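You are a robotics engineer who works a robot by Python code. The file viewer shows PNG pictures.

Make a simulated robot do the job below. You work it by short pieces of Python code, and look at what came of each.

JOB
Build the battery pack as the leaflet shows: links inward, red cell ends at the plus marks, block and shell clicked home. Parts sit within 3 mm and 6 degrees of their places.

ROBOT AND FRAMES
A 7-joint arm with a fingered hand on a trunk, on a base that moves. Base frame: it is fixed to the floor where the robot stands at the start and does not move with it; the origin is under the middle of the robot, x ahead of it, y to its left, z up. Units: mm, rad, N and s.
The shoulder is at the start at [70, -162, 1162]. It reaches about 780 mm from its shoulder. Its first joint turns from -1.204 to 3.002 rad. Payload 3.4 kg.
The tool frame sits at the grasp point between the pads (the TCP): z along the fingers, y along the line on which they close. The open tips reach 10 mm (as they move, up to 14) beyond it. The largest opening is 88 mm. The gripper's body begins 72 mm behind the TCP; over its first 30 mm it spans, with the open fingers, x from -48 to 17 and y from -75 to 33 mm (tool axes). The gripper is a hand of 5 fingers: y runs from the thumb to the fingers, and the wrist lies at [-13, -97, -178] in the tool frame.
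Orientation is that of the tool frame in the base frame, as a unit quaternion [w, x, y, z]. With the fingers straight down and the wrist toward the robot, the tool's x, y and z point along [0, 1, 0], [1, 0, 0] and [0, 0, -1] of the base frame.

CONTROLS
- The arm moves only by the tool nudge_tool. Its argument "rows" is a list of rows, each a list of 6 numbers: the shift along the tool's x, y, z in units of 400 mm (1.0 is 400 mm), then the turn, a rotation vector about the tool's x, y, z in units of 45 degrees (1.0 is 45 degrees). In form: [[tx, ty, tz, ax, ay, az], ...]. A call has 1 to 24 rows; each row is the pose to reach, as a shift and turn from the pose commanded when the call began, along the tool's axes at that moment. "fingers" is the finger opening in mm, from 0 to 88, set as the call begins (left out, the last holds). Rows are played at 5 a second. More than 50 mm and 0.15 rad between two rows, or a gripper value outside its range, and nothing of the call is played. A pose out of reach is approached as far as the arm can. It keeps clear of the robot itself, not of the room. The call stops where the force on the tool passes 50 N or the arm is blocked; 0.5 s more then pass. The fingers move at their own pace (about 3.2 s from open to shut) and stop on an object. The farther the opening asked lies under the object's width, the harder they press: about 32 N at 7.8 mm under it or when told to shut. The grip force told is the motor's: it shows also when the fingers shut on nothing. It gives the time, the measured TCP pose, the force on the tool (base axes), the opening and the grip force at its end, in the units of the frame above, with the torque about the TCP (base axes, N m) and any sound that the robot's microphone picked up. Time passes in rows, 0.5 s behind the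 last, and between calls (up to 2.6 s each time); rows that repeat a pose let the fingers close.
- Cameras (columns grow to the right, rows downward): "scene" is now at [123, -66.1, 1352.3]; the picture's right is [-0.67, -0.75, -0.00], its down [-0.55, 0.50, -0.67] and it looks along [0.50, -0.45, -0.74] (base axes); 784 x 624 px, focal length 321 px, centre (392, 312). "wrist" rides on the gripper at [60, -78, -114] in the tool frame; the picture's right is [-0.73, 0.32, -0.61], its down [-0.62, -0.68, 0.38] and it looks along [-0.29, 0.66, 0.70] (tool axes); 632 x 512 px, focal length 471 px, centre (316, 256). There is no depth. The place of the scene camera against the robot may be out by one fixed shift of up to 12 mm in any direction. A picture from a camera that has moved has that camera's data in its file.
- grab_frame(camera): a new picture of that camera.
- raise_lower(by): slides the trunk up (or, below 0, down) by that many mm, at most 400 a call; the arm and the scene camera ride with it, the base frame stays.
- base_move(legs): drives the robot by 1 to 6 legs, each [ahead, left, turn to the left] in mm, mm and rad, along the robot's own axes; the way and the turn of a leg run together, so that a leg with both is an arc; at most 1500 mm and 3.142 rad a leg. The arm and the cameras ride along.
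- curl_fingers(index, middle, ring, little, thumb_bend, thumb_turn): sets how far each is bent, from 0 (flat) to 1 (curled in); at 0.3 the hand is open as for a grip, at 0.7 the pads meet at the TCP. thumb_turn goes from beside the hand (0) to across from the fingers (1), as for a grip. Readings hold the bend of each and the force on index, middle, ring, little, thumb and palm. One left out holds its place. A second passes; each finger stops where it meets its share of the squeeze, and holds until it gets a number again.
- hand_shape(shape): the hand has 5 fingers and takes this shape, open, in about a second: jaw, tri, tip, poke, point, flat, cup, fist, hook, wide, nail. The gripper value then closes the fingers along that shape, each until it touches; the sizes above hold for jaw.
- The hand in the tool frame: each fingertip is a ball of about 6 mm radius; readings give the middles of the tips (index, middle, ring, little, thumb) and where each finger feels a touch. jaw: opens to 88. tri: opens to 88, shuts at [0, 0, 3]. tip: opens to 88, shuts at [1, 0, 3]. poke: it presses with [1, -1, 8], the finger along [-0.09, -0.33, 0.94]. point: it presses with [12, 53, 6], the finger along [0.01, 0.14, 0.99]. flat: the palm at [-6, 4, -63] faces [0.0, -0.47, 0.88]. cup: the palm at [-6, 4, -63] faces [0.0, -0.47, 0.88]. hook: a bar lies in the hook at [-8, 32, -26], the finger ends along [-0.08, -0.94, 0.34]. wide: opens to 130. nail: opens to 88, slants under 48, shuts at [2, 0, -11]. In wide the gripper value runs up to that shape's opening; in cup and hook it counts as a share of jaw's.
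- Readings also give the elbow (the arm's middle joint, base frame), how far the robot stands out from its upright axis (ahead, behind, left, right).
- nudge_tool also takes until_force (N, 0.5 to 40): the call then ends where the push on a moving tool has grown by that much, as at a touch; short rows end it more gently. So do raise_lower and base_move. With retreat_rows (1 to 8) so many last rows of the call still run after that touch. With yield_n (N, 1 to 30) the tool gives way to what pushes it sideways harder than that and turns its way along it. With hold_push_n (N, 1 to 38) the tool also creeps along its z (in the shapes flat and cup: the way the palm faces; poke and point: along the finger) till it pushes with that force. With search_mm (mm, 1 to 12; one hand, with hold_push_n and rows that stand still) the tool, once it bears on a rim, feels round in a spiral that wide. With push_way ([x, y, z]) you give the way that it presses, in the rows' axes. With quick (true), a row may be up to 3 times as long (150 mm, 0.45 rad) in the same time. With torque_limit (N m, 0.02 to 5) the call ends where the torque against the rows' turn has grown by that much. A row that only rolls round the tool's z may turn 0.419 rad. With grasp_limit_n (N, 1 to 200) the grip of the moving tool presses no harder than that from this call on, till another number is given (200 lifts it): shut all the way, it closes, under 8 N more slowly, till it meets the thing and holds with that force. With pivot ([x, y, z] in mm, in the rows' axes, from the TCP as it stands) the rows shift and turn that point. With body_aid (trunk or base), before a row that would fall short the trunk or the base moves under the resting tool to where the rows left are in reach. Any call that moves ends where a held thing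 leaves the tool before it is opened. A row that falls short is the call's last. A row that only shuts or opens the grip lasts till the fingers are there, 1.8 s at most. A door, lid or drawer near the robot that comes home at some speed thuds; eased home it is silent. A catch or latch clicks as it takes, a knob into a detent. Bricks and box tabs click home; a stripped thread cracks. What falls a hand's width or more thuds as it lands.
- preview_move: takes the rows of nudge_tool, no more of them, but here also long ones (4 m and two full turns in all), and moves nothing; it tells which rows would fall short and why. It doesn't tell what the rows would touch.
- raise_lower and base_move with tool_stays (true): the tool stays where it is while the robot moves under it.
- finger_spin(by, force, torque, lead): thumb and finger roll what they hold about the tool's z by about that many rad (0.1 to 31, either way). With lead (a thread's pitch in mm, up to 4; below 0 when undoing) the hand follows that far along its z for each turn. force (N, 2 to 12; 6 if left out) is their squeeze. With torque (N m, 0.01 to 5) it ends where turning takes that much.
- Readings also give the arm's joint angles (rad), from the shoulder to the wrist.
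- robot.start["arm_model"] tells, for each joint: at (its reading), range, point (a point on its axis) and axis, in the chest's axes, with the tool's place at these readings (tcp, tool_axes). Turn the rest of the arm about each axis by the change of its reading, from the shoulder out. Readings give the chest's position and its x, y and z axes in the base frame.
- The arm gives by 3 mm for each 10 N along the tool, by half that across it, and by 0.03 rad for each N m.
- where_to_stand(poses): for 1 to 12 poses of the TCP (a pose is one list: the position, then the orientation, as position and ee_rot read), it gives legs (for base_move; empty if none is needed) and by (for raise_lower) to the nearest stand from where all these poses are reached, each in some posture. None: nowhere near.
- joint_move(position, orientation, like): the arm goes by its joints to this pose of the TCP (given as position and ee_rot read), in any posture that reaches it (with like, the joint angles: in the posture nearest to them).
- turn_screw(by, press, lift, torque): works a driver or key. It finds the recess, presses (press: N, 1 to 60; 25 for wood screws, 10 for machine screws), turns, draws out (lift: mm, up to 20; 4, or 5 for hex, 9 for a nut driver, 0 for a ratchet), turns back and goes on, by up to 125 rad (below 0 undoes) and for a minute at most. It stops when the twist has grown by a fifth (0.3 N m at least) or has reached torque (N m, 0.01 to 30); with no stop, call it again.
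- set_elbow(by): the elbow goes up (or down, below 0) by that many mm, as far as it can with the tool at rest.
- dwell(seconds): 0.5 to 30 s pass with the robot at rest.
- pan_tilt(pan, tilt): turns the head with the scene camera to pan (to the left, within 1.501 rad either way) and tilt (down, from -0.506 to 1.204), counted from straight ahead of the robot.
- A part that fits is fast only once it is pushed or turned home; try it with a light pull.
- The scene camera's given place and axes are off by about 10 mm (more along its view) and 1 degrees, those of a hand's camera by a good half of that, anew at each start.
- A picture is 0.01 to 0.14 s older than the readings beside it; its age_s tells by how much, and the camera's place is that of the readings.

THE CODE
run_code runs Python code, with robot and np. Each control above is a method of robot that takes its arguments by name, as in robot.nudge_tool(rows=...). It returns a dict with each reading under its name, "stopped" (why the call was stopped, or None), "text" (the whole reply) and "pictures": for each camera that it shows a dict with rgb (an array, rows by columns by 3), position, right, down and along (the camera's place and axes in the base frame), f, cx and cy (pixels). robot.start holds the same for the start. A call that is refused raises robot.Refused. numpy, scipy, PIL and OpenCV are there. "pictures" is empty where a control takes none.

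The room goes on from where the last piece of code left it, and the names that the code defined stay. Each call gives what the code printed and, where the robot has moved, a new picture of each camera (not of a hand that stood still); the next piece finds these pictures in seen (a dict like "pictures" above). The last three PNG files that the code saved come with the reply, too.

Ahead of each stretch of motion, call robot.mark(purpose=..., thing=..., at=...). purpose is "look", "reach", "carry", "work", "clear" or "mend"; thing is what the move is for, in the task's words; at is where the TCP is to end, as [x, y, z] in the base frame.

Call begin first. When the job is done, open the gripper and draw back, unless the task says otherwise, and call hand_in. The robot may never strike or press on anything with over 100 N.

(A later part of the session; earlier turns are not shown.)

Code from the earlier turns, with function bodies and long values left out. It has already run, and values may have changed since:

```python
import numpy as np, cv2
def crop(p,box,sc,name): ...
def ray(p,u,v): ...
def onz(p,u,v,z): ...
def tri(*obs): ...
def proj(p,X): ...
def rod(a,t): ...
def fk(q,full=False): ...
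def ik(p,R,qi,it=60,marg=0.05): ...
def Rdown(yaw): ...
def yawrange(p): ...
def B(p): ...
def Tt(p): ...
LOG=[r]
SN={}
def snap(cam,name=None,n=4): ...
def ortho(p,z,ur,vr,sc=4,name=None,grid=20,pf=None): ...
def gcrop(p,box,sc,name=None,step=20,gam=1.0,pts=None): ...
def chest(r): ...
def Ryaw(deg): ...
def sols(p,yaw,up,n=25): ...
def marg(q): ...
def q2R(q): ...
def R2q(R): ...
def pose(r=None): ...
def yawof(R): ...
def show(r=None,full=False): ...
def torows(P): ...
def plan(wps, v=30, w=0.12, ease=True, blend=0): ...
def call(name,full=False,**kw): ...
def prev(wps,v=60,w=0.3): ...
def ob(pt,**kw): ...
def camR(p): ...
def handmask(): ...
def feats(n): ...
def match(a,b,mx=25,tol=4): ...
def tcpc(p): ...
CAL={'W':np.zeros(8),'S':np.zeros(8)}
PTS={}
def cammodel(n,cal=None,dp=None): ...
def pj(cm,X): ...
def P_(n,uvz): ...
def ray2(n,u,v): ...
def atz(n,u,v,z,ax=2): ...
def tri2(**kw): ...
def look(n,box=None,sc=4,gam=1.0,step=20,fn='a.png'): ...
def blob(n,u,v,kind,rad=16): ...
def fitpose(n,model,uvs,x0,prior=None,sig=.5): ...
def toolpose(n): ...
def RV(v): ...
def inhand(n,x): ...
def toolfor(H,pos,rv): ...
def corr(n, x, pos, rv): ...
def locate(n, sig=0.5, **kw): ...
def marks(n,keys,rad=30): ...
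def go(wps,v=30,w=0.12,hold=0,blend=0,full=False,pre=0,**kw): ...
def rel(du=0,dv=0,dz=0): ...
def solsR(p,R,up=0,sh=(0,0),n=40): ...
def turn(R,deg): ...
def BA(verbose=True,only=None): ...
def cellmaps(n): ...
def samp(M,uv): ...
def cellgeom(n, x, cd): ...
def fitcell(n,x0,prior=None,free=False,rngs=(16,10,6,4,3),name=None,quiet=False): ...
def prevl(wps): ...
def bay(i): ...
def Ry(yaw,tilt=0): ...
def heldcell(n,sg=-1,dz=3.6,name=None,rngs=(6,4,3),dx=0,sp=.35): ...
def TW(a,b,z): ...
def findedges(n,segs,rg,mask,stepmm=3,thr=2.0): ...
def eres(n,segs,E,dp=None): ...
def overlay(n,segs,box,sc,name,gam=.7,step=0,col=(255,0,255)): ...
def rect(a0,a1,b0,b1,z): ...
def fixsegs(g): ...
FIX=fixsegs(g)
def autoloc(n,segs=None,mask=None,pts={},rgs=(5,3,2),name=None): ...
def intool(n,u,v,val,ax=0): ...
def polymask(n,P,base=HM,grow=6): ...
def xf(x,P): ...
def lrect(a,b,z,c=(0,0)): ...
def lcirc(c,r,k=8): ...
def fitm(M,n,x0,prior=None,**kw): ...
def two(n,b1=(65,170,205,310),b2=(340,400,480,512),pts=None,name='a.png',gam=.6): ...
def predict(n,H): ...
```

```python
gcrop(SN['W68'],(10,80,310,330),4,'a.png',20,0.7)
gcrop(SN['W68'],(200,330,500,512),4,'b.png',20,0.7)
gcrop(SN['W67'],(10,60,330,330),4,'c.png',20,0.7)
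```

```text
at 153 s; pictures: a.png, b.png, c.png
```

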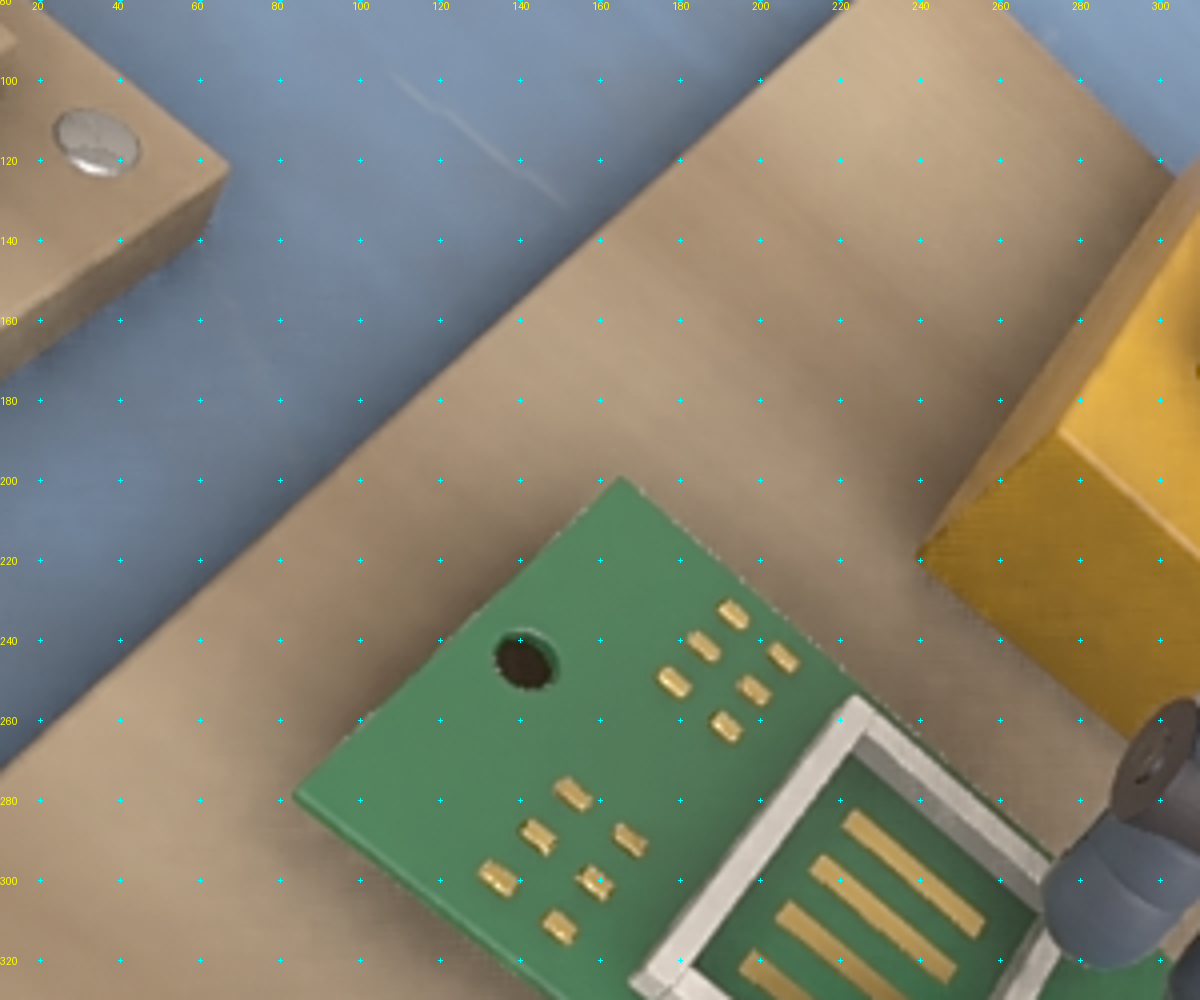

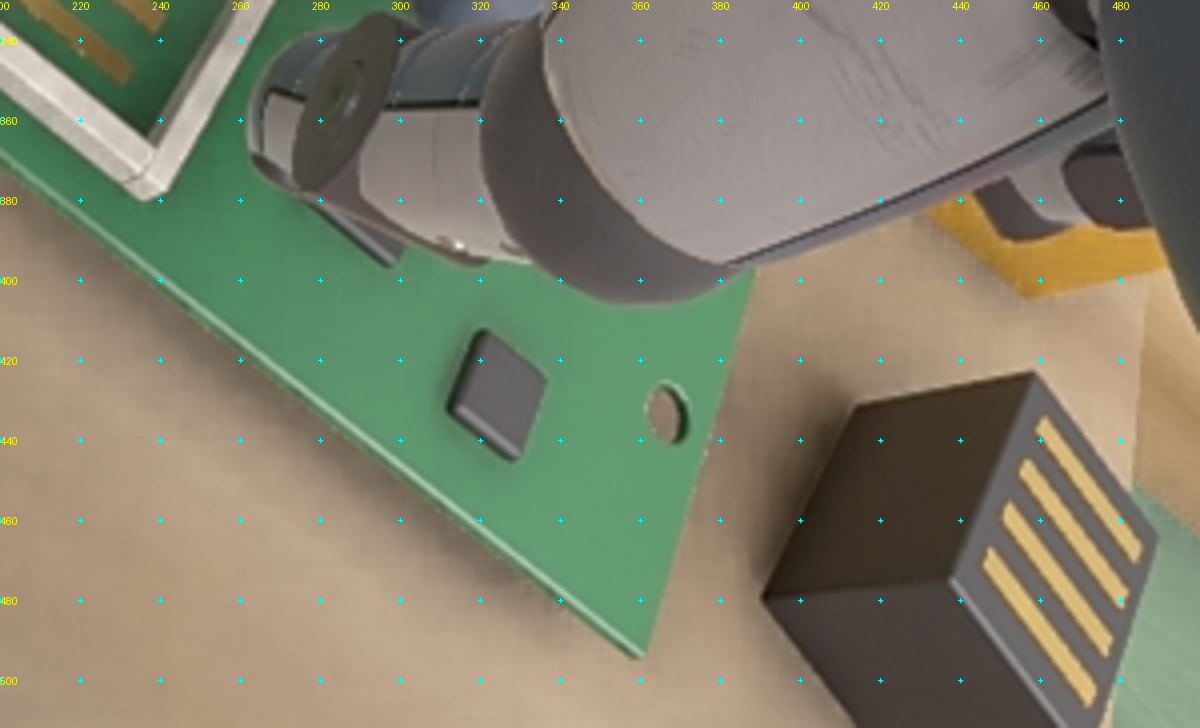

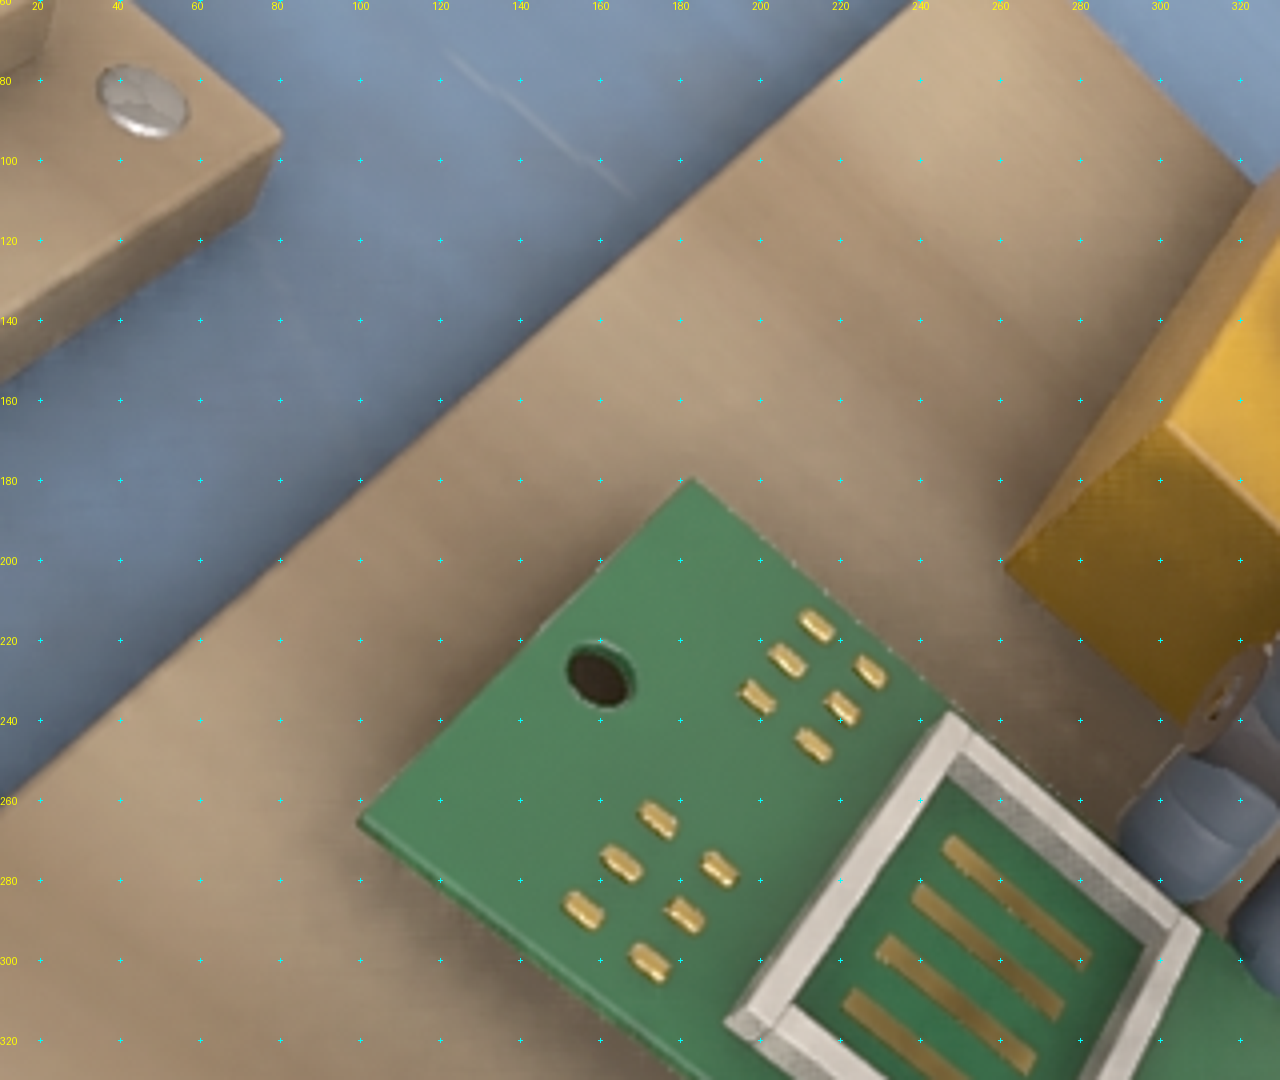

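```python
pc0=np.array([613.16,-389.04,864.43]);yaw0=np.degrees(np.arctan2(-(613.77-612.55),112.01))
print(yaw0)
PM={k:(RV([0,0,yaw0]).T@(PTS[n]-pc0)) for k,n in dict(HL='pcbHL',HR='pcbHR',FL='pcbFL',NL='pcbNL',NR='pcbNR',FR='pcbFR',sFL='sockFL',sFR='sockFR',sNR='sockNR').items()}
print(PM)
locate('W67',fixscrewFR=(45.7,85),shellNLb=(261,201.7),shellNLt=(301.3,165.5))
locate('W68',fixscrewFR=(34.2,115.5),shellNLb=(238.7,218.5),shellNLt=(274.3,187))
x67=fitm(PM,'W67',[612,-389,864.4,0,0,0],HL=(160.3,228.3),FL=(182.7,179),NL=(100.5,264),NR=(400,492),sFL=(247.3,237.3),sFR=(310.2,292.2),sNR=(272.7,370))
x68=fitm(PM,'W68',[612,-389,864.4,0,0,0],HL=(141.5,244.5),FL=(165,198.7),NL=(84,277.5),NR=(361.2,493.5),sFL=(224,253.3),sNR=(241.7,377),HR=(367,433))
x66=fitm(PM,'W66',[612,-389,864.4,0,0,0],HL=(164.3,224.7), FL=(186.7,176), NL=(106,260.5), NR=(402.5,483.5), sFL=(250.7,233.7), sFR=(313,287.7), sNR=(277,364))
for n,x in(('W66',x66),('W67',x67),('W68',x68)):
    print(n,inhand(n,x))
```

```text
-0.6240343452961525
{'HL': array([-0.  , 56.01,  0.  ]), 'HR': array([ -0.  , -56.  ,   0.01]), 'FL': array([21.63, 61.36, -0.21]), 'NL': array([-21.82,  61.23,  -0.27]), 'NR': array([-21.11, -61.33,  -0.04]), 'FR': array([ 21.61, -61.27,   0.07]), 'sFL': array([17.47, 32.73,  3.73]), 'sFR': array([17.16,  3.04,  4.21]), 'sNR': array([-17.21,   3.07,   4.25])}
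locate W67 [ 0.77  0.72 -0.2 ] [-0.03 -0.01  0.06] res [ 0.   0.2 -0.3 -0.4  0.2  0. ] TCP [ 611.46 -389.24  867.02]
locate W68 [-0.67 -0.5  -0.75] [ 0.01  0.04 -0.03] res [ 0.1 -0.1 -0.2  0.2  0.1  0. ] TCP [ 610.64 -389.91  884.71]
fit [ 609.71 -388.88  864.84    0.09    0.58   -1.74] sd [0.16 0.07 0.2  0.28 0.38 0.16] res [-0.1 -0.2  0.1  0.3 -0.3 -0.1 -0.1 -0.2  0.2  0.3  0.1 -0.   0.2  0.1]
fit [ 610.13 -388.48  864.89    0.24    0.46   -3.08] sd [0.16 0.08 0.24 0.28 0.44 0.15] res [-0.  -0.1  0.2  0.  -0.2  0.   0.1 -0.5 -0.   0.1  0.1 -0.1 -0.   0.5]
fit [ 613.12 -389.12  864.25   -0.1     0.31   -0.91] sd [0.17 0.07 0.2  0.28 0.39 0.16] res [ 0.3  0.  -0.4  0.1  0.1 -0.1 -0.   0.1  0.  -0.   0.1 -0.3 -0.2  0.3]
W66 (array([0.01, 0.81, 2.24]), array([[-0.02,  1.  , -0.  ],
       [ 1.  ,  0.02,  0.02],
       [ 0.02,  0.  , -1.  ]]))
W67 (array([ 0.37, -1.8 ,  2.15]), array([[-0.03,  1.  , -0.  ],
       [ 1.  ,  0.03,  0.03],
       [ 0.03, -0.  , -1.  ]]))
W68 (array([ 1.44, -0.89, 19.81]), array([[-0.05,  1.  , -0.  ],
       [ 1.  ,  0.05,  0.03],
       [ 0.03, -0.  , -1.  ]]))
at 153 s; pictures: none, as the robot has not moved
```

```python
def tipsegs(n,tips,r=6):
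    p,R=toolpose(n);o=Tt(cammodel(n)[0]);S=[]
    for t in tips:
        c=p+R@np.array(t);d=(c-o)/np.linalg.norm(c-o);a=np.cross(d,[0,0,1]);a/=np.linalg.norm(a);b=np.cross(d,a)
        Q=[c+r*(a*np.cos(w)+b*np.sin(w)) for w in np.linspace(0,2*np.pi,17)]
        S+=[(Q[i],Q[i+1]) for i in range(16)]
    return S
print(FIX[0])
overlay('W67',tipsegs('W67',[LOG[78]['fingertips'][i] for i in(0,1,4)]),(200,210,420,470),5,'a.png',step=20)
overlay('W68',tipsegs('W68',[LOG[79]['fingertips'][i] for i in(0,1,4)]),(200,210,420,470),5,'b.png',step=20)
overlay('W66',tipsegs('W66',[LOG[77]['fingertips'][i] for i in(0,1,4)]),(200,210,420,470),5,'c.png',step=20)
print(CAL['W'])
```

```text
(array([ 514.33, -283.4 ,  853.5 ]), array([515.65, -84.24, 853.5 ]))
[  5.39   3.76 -12.14   0.01   0.    -0.    -0.     0.  ]
at 153 s; pictures: a.png, b.png, c.png
```

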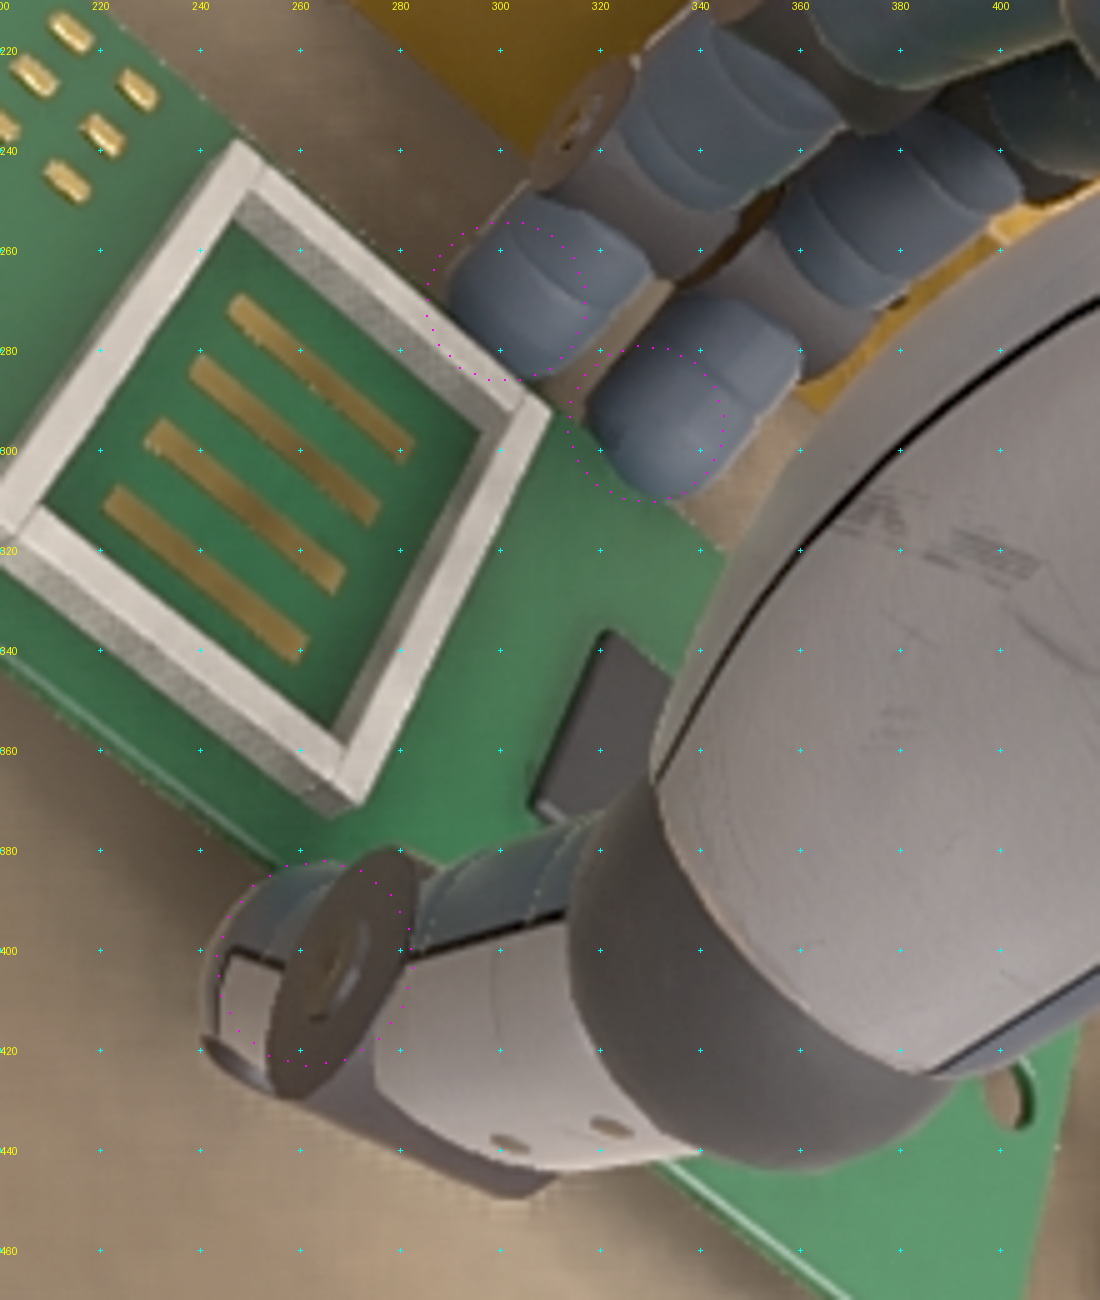

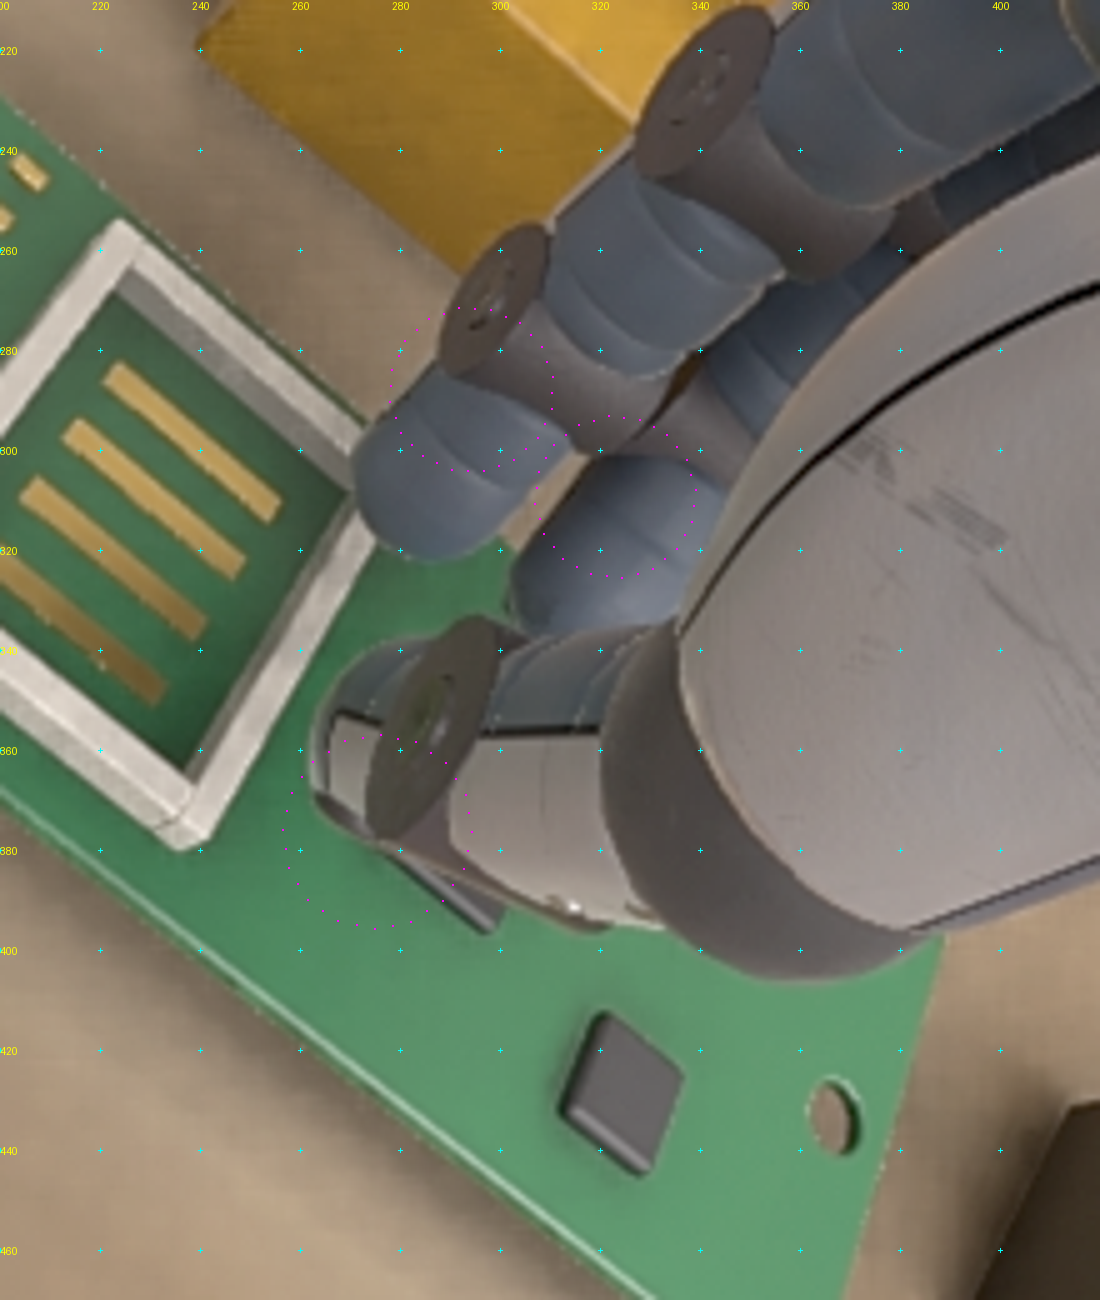

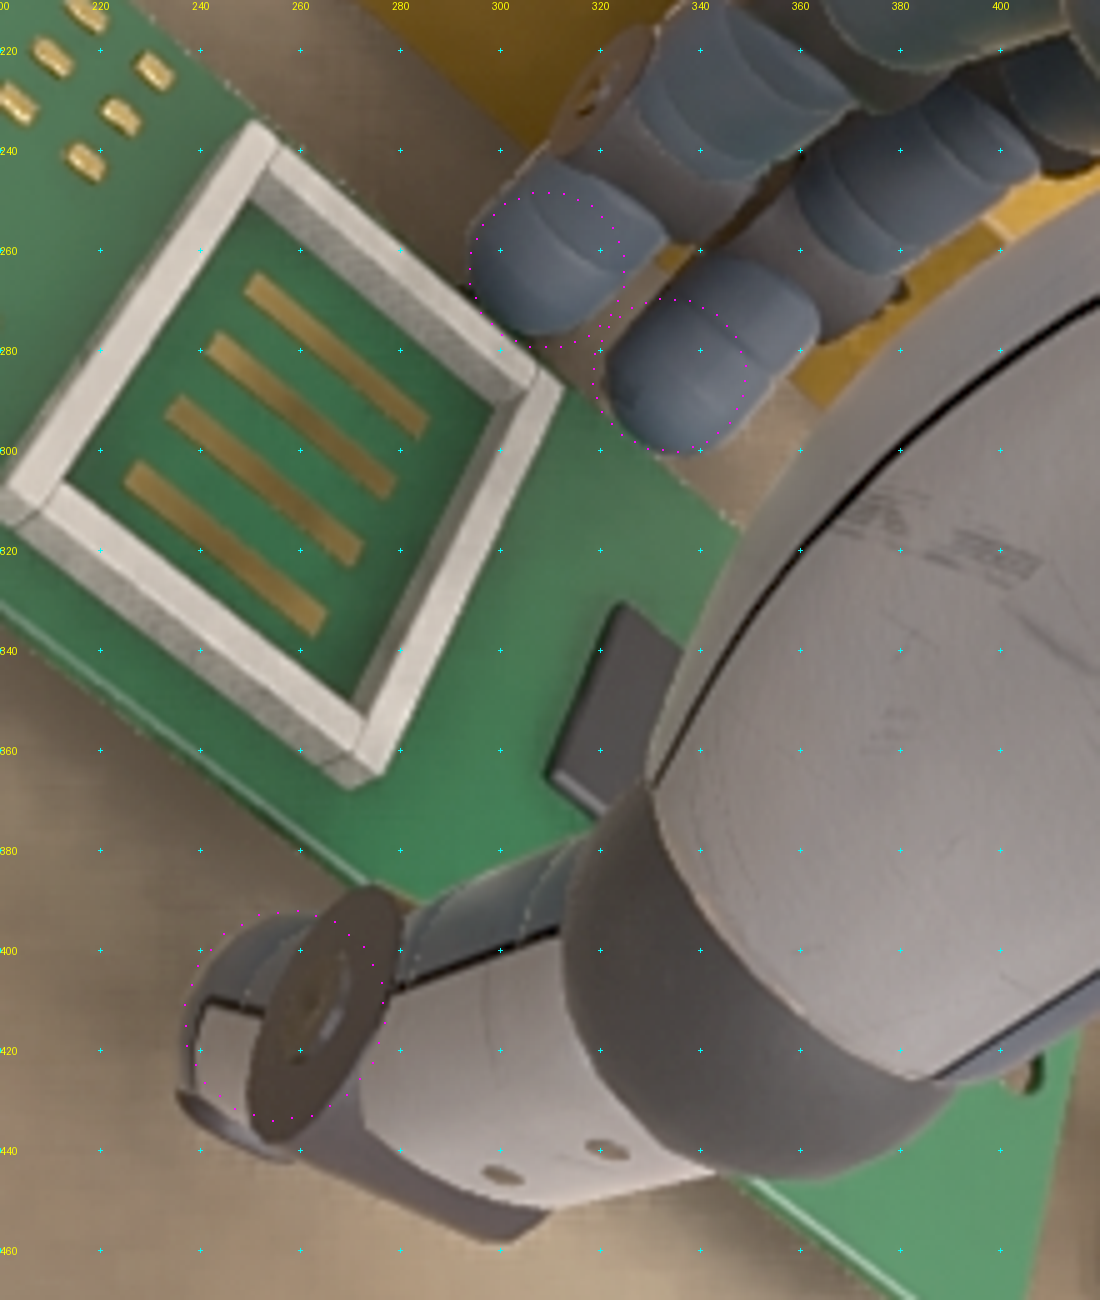

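```python
Rp=Ry(-2,-.3)
robot.mark(purpose='mend',thing='green circuit board',at=B([610.7,-388,866.6]).tolist())
r=go([((610.5,-388,876),Rp),((610.5,-388,866.6),Rp)],v=8,pre=2,fingers=50,until_force=4,full=True)
look('W69',(65,140,465,512),3,0.7)
```

```text
t 155.6 uvz [ 611.15 -388.58  864.9 ] cmd [ 610.5 -388.   866.6] yaw -1.7 zax [   0.9    0.3 -100. ] F [-0.96  0.45  0.2 ] w 50.3 ff [0.0, 0.0, 0.0, 0.1, 0.1, 0.0] stop None
    joints allow a turn about the tool's z of : [2.443, -0.524]
    tips [[6.5, 30.7, 2.8], [-7.2, 30.9, 3.6], [-20.7, -5.8, -46.6], [-31.9, -7.1, -52.0], [-1.2, -31.7, 1.7]] q [1.166, 1.264, -1.911, 1.855, 0.332, -0.606, 1.424] M [0.04 0.02 0.01] trunk [-749.0, 191.0]
W69 camTCP [ 610.02 -388.75  864.21] yaw -1.62 zax [   0.9    0.3 -100. ]
at 156 s; pictures: scene, wrist, a.png
```

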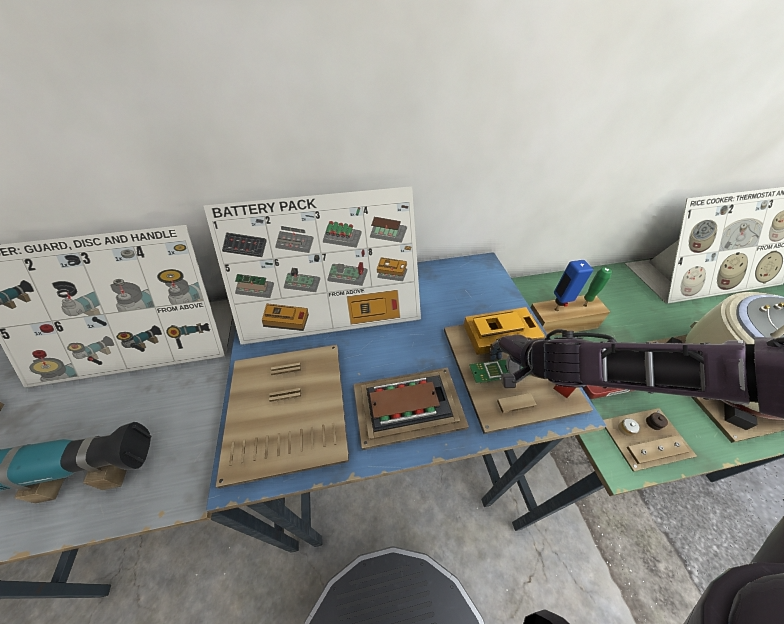

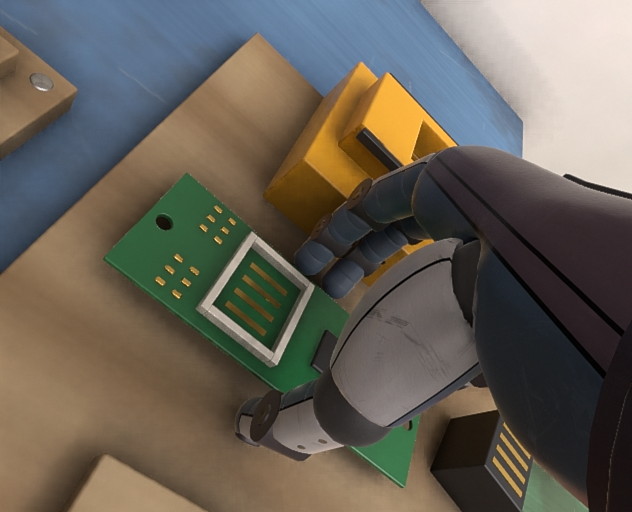

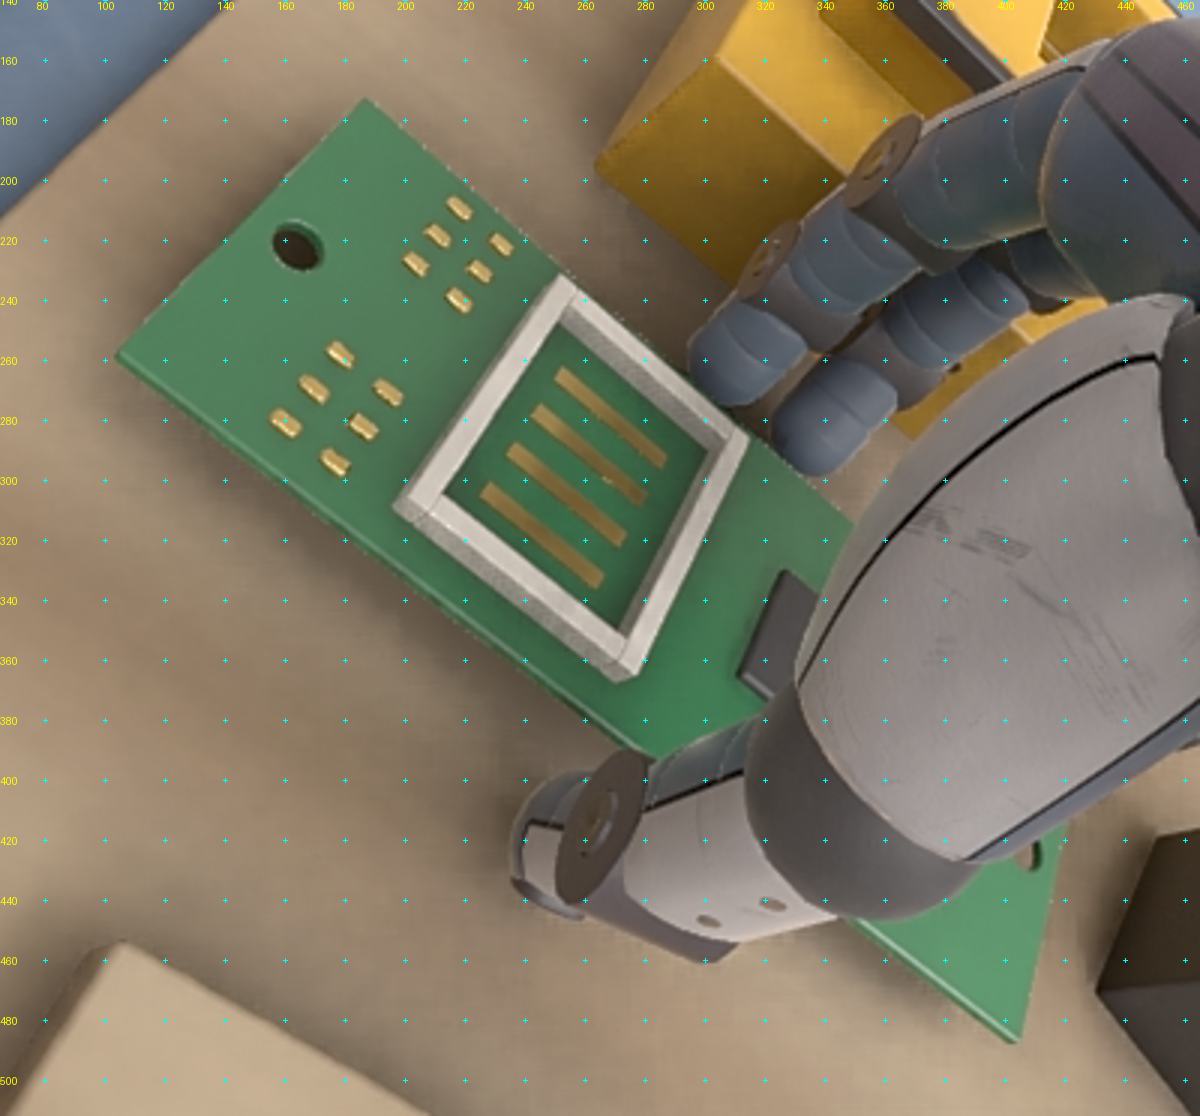

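```python
x69=fitm(PM,'W69',[612,-389,864.4,0,0,0],HL=(164.3,221.5), FL=(186.7,172.3), NL=(104,257.5), NR=(404.5,486.3), sFL=(251.7,231.3), sFR=(314.7,286), sNR=(277.7,364))
print(inhand('W69',x69))
r=go([rel(0,0,0)],hold=7,fingers=0,grasp_limit_n=4.5,full=True)
look('W70',(65,140,465,512),3,0.7)
```

```text
fit [ 609.68 -387.98  864.35    0.35    0.56   -3.  ] sd [0.16 0.07 0.2  0.28 0.38 0.16] res [-0.2 -0.  -0.1  0.1  0.1 -0.2  0.1 -0.2  0.1 -0.1  0.2  0.2 -0.2  0.2]
(array([ 0.76, -0.36, -0.14]), array([[-0.02,  1.  , -0.  ],
       [ 1.  ,  0.02,  0.02],
       [ 0.02, -0.  , -1.  ]]))
t 157.9 uvz [ 610.3  -387.64  864.1 ] cmd [ 610.5 -388.   866.6] yaw -1.7 zax [   1.2    0.4 -100. ] F [ 3.21 -1.1   0.9 ] w 27.1 ff [2.4, 2.6, 0.2, 0.0, 1.4, 0.0] stop None
    mean force : [1.07, -0.72, 0.2]
    touch : [[7.0, 14.6, 3.7], [-6.8, 15.1, 4.0], None, None, [1.5, -13.0, 0.9]]
    joints allow a turn about the tool's z of : [2.443, -0.524]
    tips [[7.5, 19.3, 2.7], [-6.9, 18.1, 3.5], [-21.4, -4.9, -53.4], [-30.9, -5.6, -58.2], [1.3, -17.7, 1.7]] q [1.166, 1.262, -1.909, 1.855, 0.33, -0.604, 1.424] M [-0.02 -0.02  0.03] trunk [-749.0, 191.0]
W70 camTCP [ 612.78 -389.56  864.33] yaw -1.59 zax [   1.1    0.3 -100. ]
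at 158 s; pictures: scene, wrist, a.png
```

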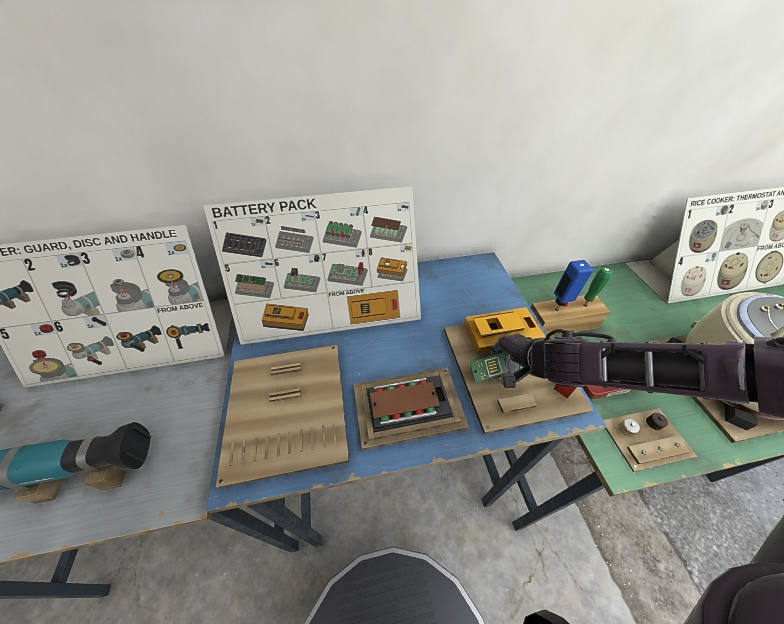

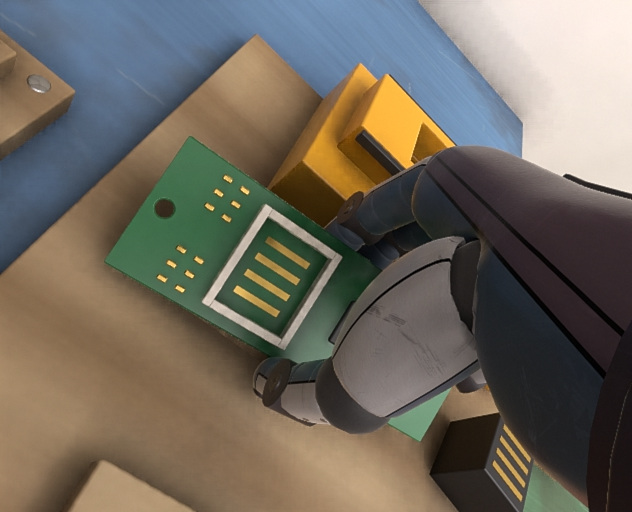

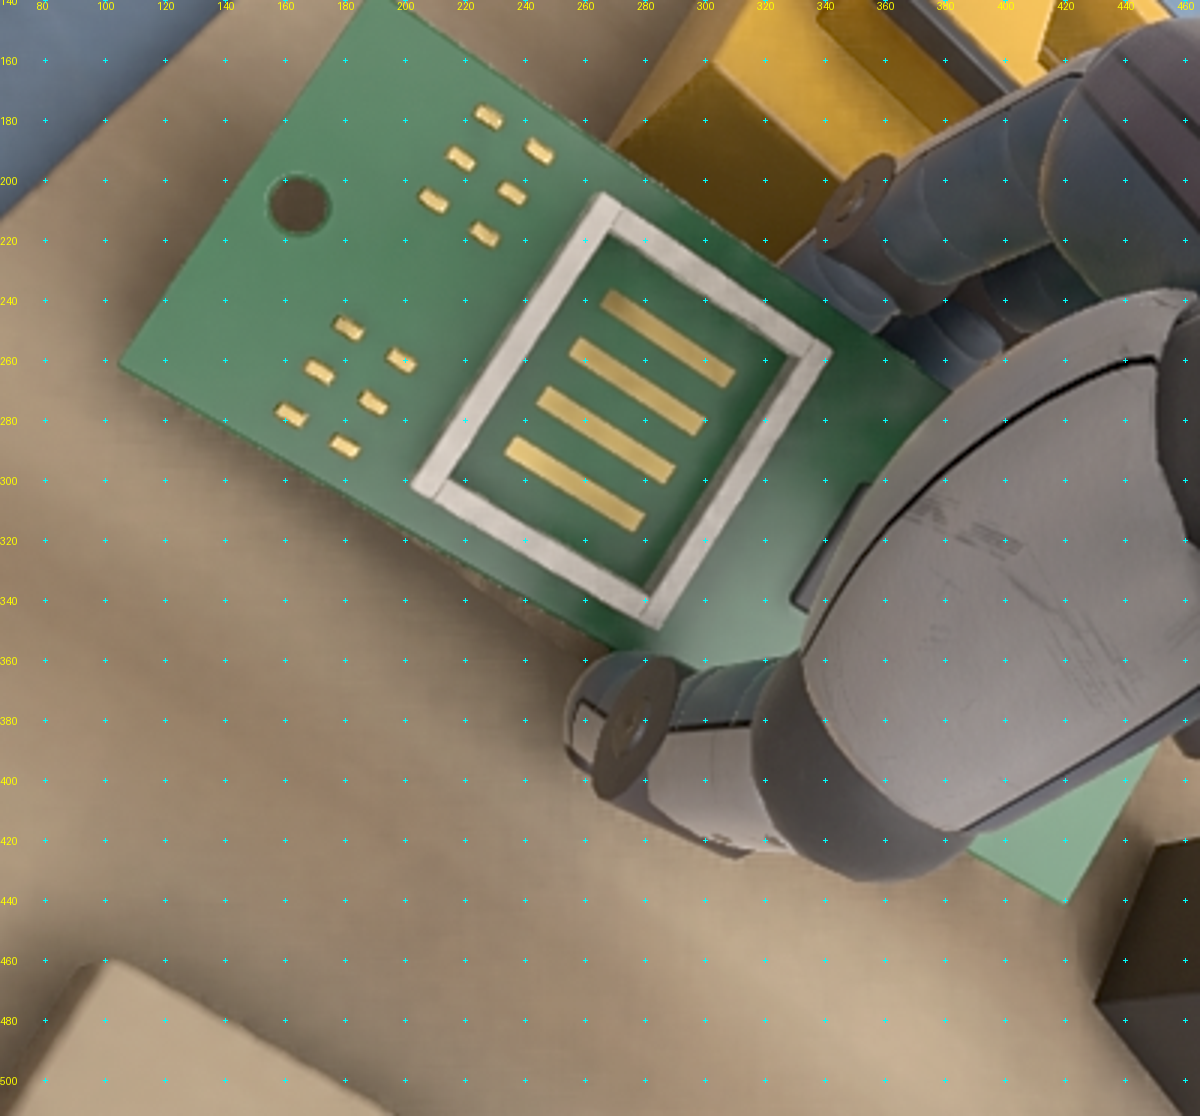

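```python
x70=fitm(PM,'W70',[612,-389,874.4,0,-30,0],HL=(164.5,208), FL=(190,136), NL=(105,261), NR=(420,440.5), sFL=(265.7,204), sFR=(342.3,257.3), sNR=(284,349.3))
H=inhand('W70',x70);print(H)
for a in(-21.6,21.6):print('edge',H[0]+H[1]@[a,0,0],H[0]+H[1]@[a,0,-1.6])
for n,P in(('W67',[(314,234,13),(359,196,14),(266,403,7)]),('W68',[(298,270,13),(341,228,14),(286,353,7)]),('W69',[(319,226,13),(360,193,14),(265,412,7)])):
    print(n,[intool(n,u,v,x).round(1) for u,v,x in P])
look('W71',(65,100,465,512),3,0.7)
s=snap('scene','S71');gcrop(s,(440,290,620,440),7,'b.png',20,0.8)
```

```text
fit [ 617.09 -386.22  876.49   -2.53  -37.65    4.78] sd [0.16 0.07 0.21 0.28 0.9  0.11] res [ 0.1  0.   0.1 -0.   0.1  0.4  0.  -0.   0.1 -0.5 -0.  -0.1 -0.4  0.2]
(array([  3.5 ,   4.34, -12.11]), array([[ 0.12,  0.99,  0.  ],
       [ 0.79, -0.09, -0.6 ],
       [-0.6 ,  0.07, -0.8 ]]))
edge [  1.01 -12.77   0.84] [  1.01 -11.8    2.12]
edge [  5.99  21.45 -25.06] [  5.99  22.42 -23.78]
W67 [array([13. , 35.6, -5. ]), array([ 14. ,  38.3, -30.1]), array([  7. , -34.5, -14.7])]
W68 [array([13. , 15.1, -7. ]), array([ 14. ,  22.9, -27.5]), array([  7. , -17.7, -13.1])]
W69 [array([13. , 39.7, -5.9]), array([ 14. ,  40.3, -29.8]), array([  7. , -37.5, -16.4])]
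W71 camTCP [ 612.78 -389.56  864.33] yaw -1.59 zax [   1.1    0.3 -100. ]
at 158 s; pictures: a.png, b.png
```

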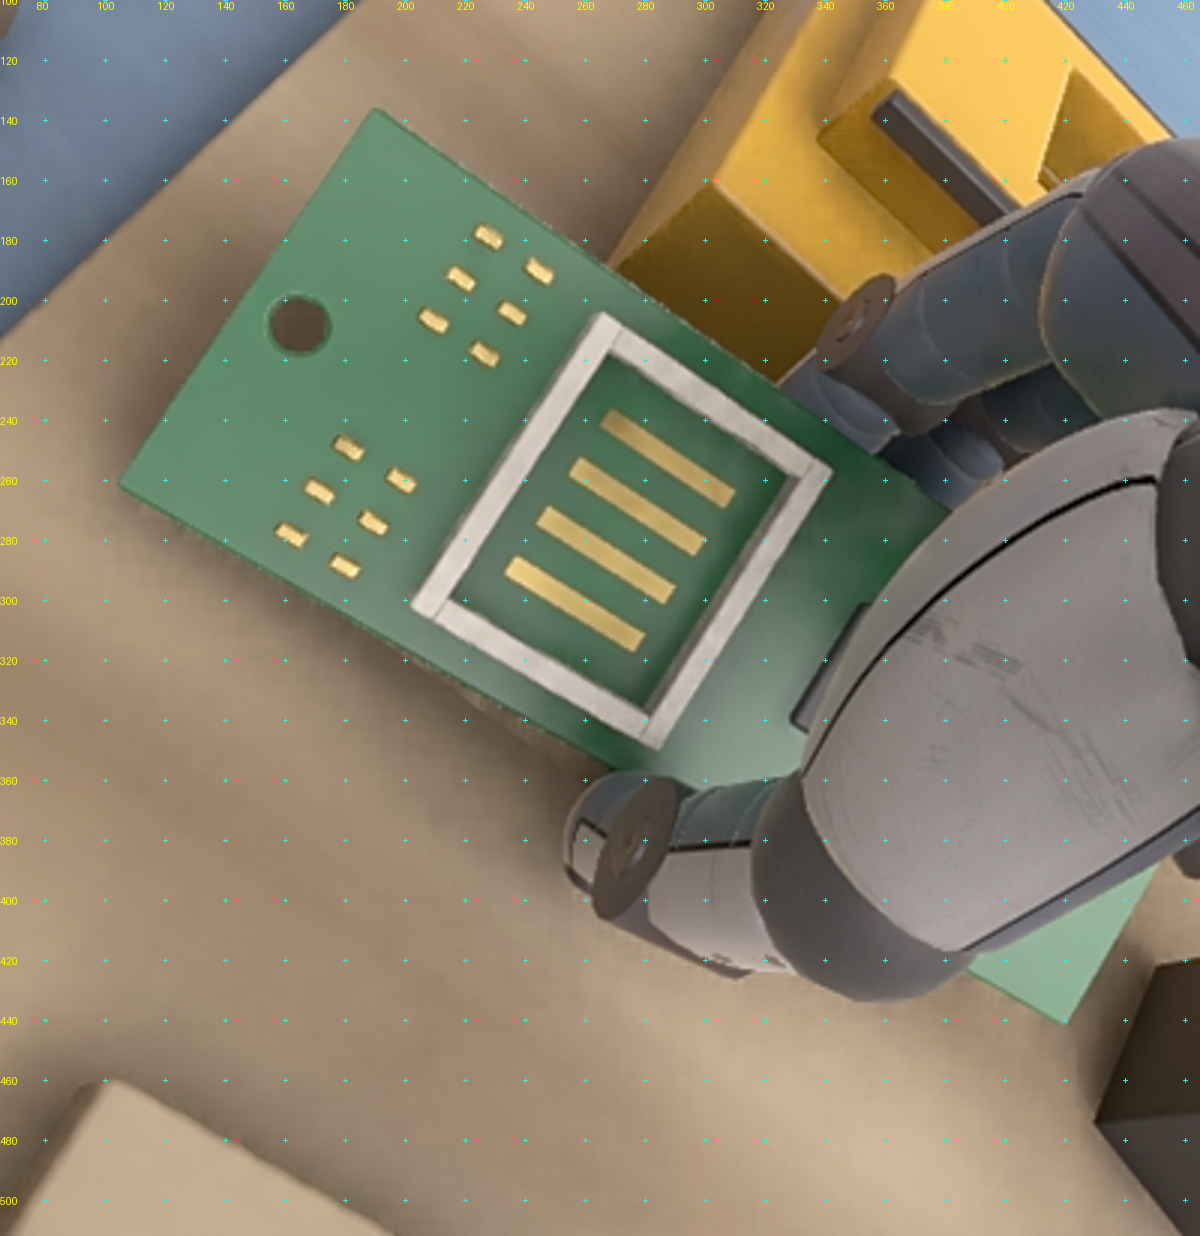

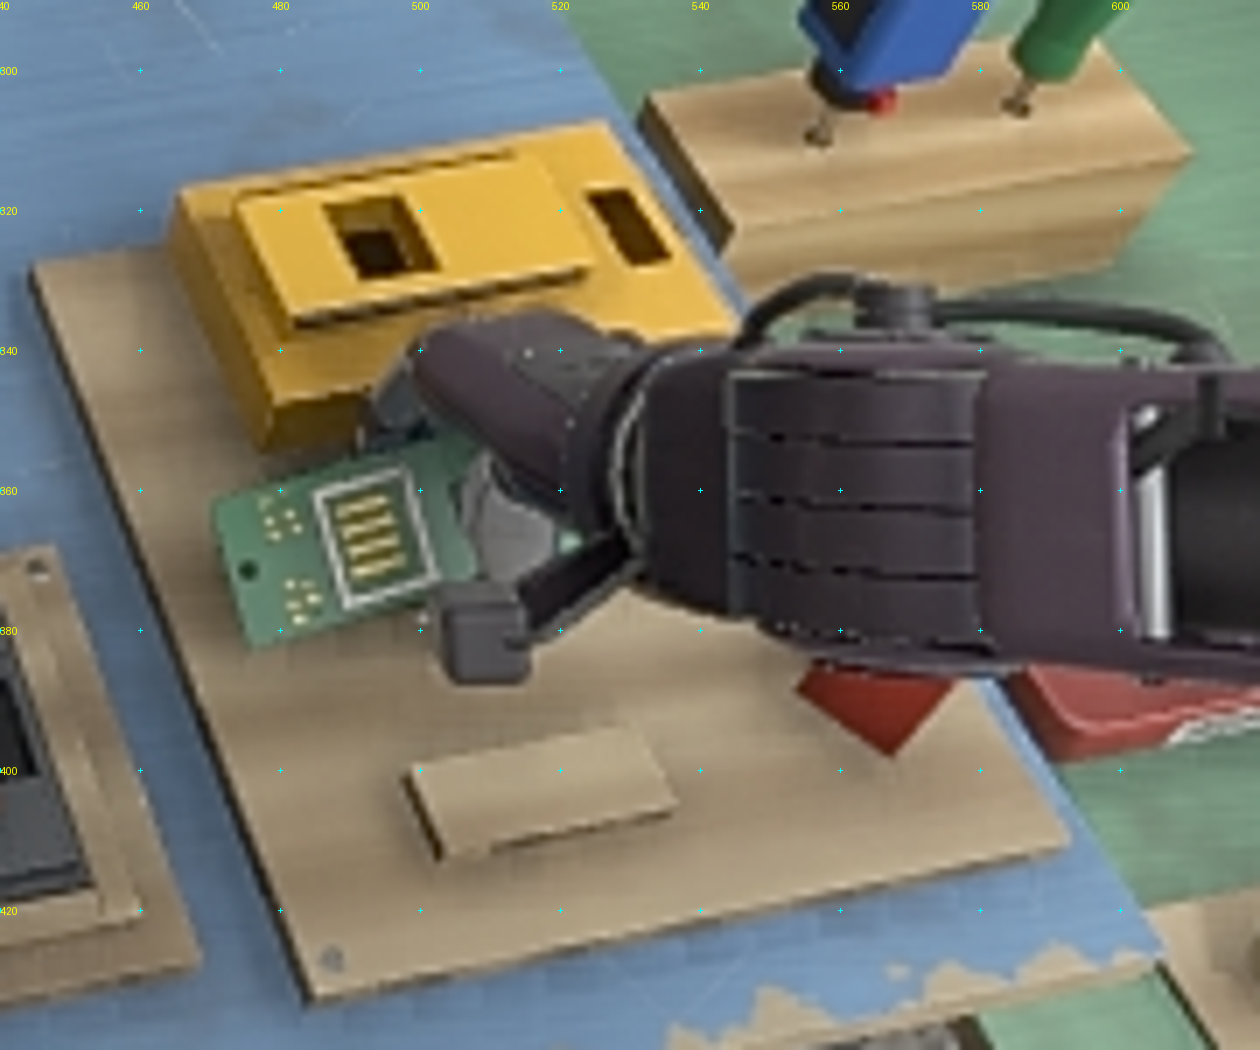

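```python
robot.mark(purpose='mend',thing='green circuit board',at=B([610.5,-388,866.6]).tolist())
r=go([rel(-0.5,0,0)],hold=1,fingers=49,full=True)
look('W72',(65,100,465,512),3,0.7)
```

```text
t 159.4 uvz [ 608.93 -388.02  863.9 ] cmd [ 610.  -388.   866.6] yaw -1.7 zax [   0.9    0.3 -100. ] F [-0.11 -0.49  0.5 ] w 49.6 ff [0.1, 0.0, 0.0, 0.0, 0.1, 0.0] stop None
    joints allow a turn about the tool's z of : [2.443, -0.524]
    tips [[7.1, 29.7, 3.6], [-6.1, 30.1, 3.1], [-21.1, -5.0, -47.8], [-30.7, -7.4, -52.5], [-0.8, -30.8, 2.9]] q [1.164, 1.265, -1.909, 1.861, 0.328, -0.607, 1.426] M [ 0.02 -0.04  0.02] trunk [-749.0, 191.0]
W72 camTCP [ 608.76 -388.9   863.79] yaw -1.61 zax [   0.8    0.2 -100. ]
at 159 s; pictures: scene, wrist, a.png
```

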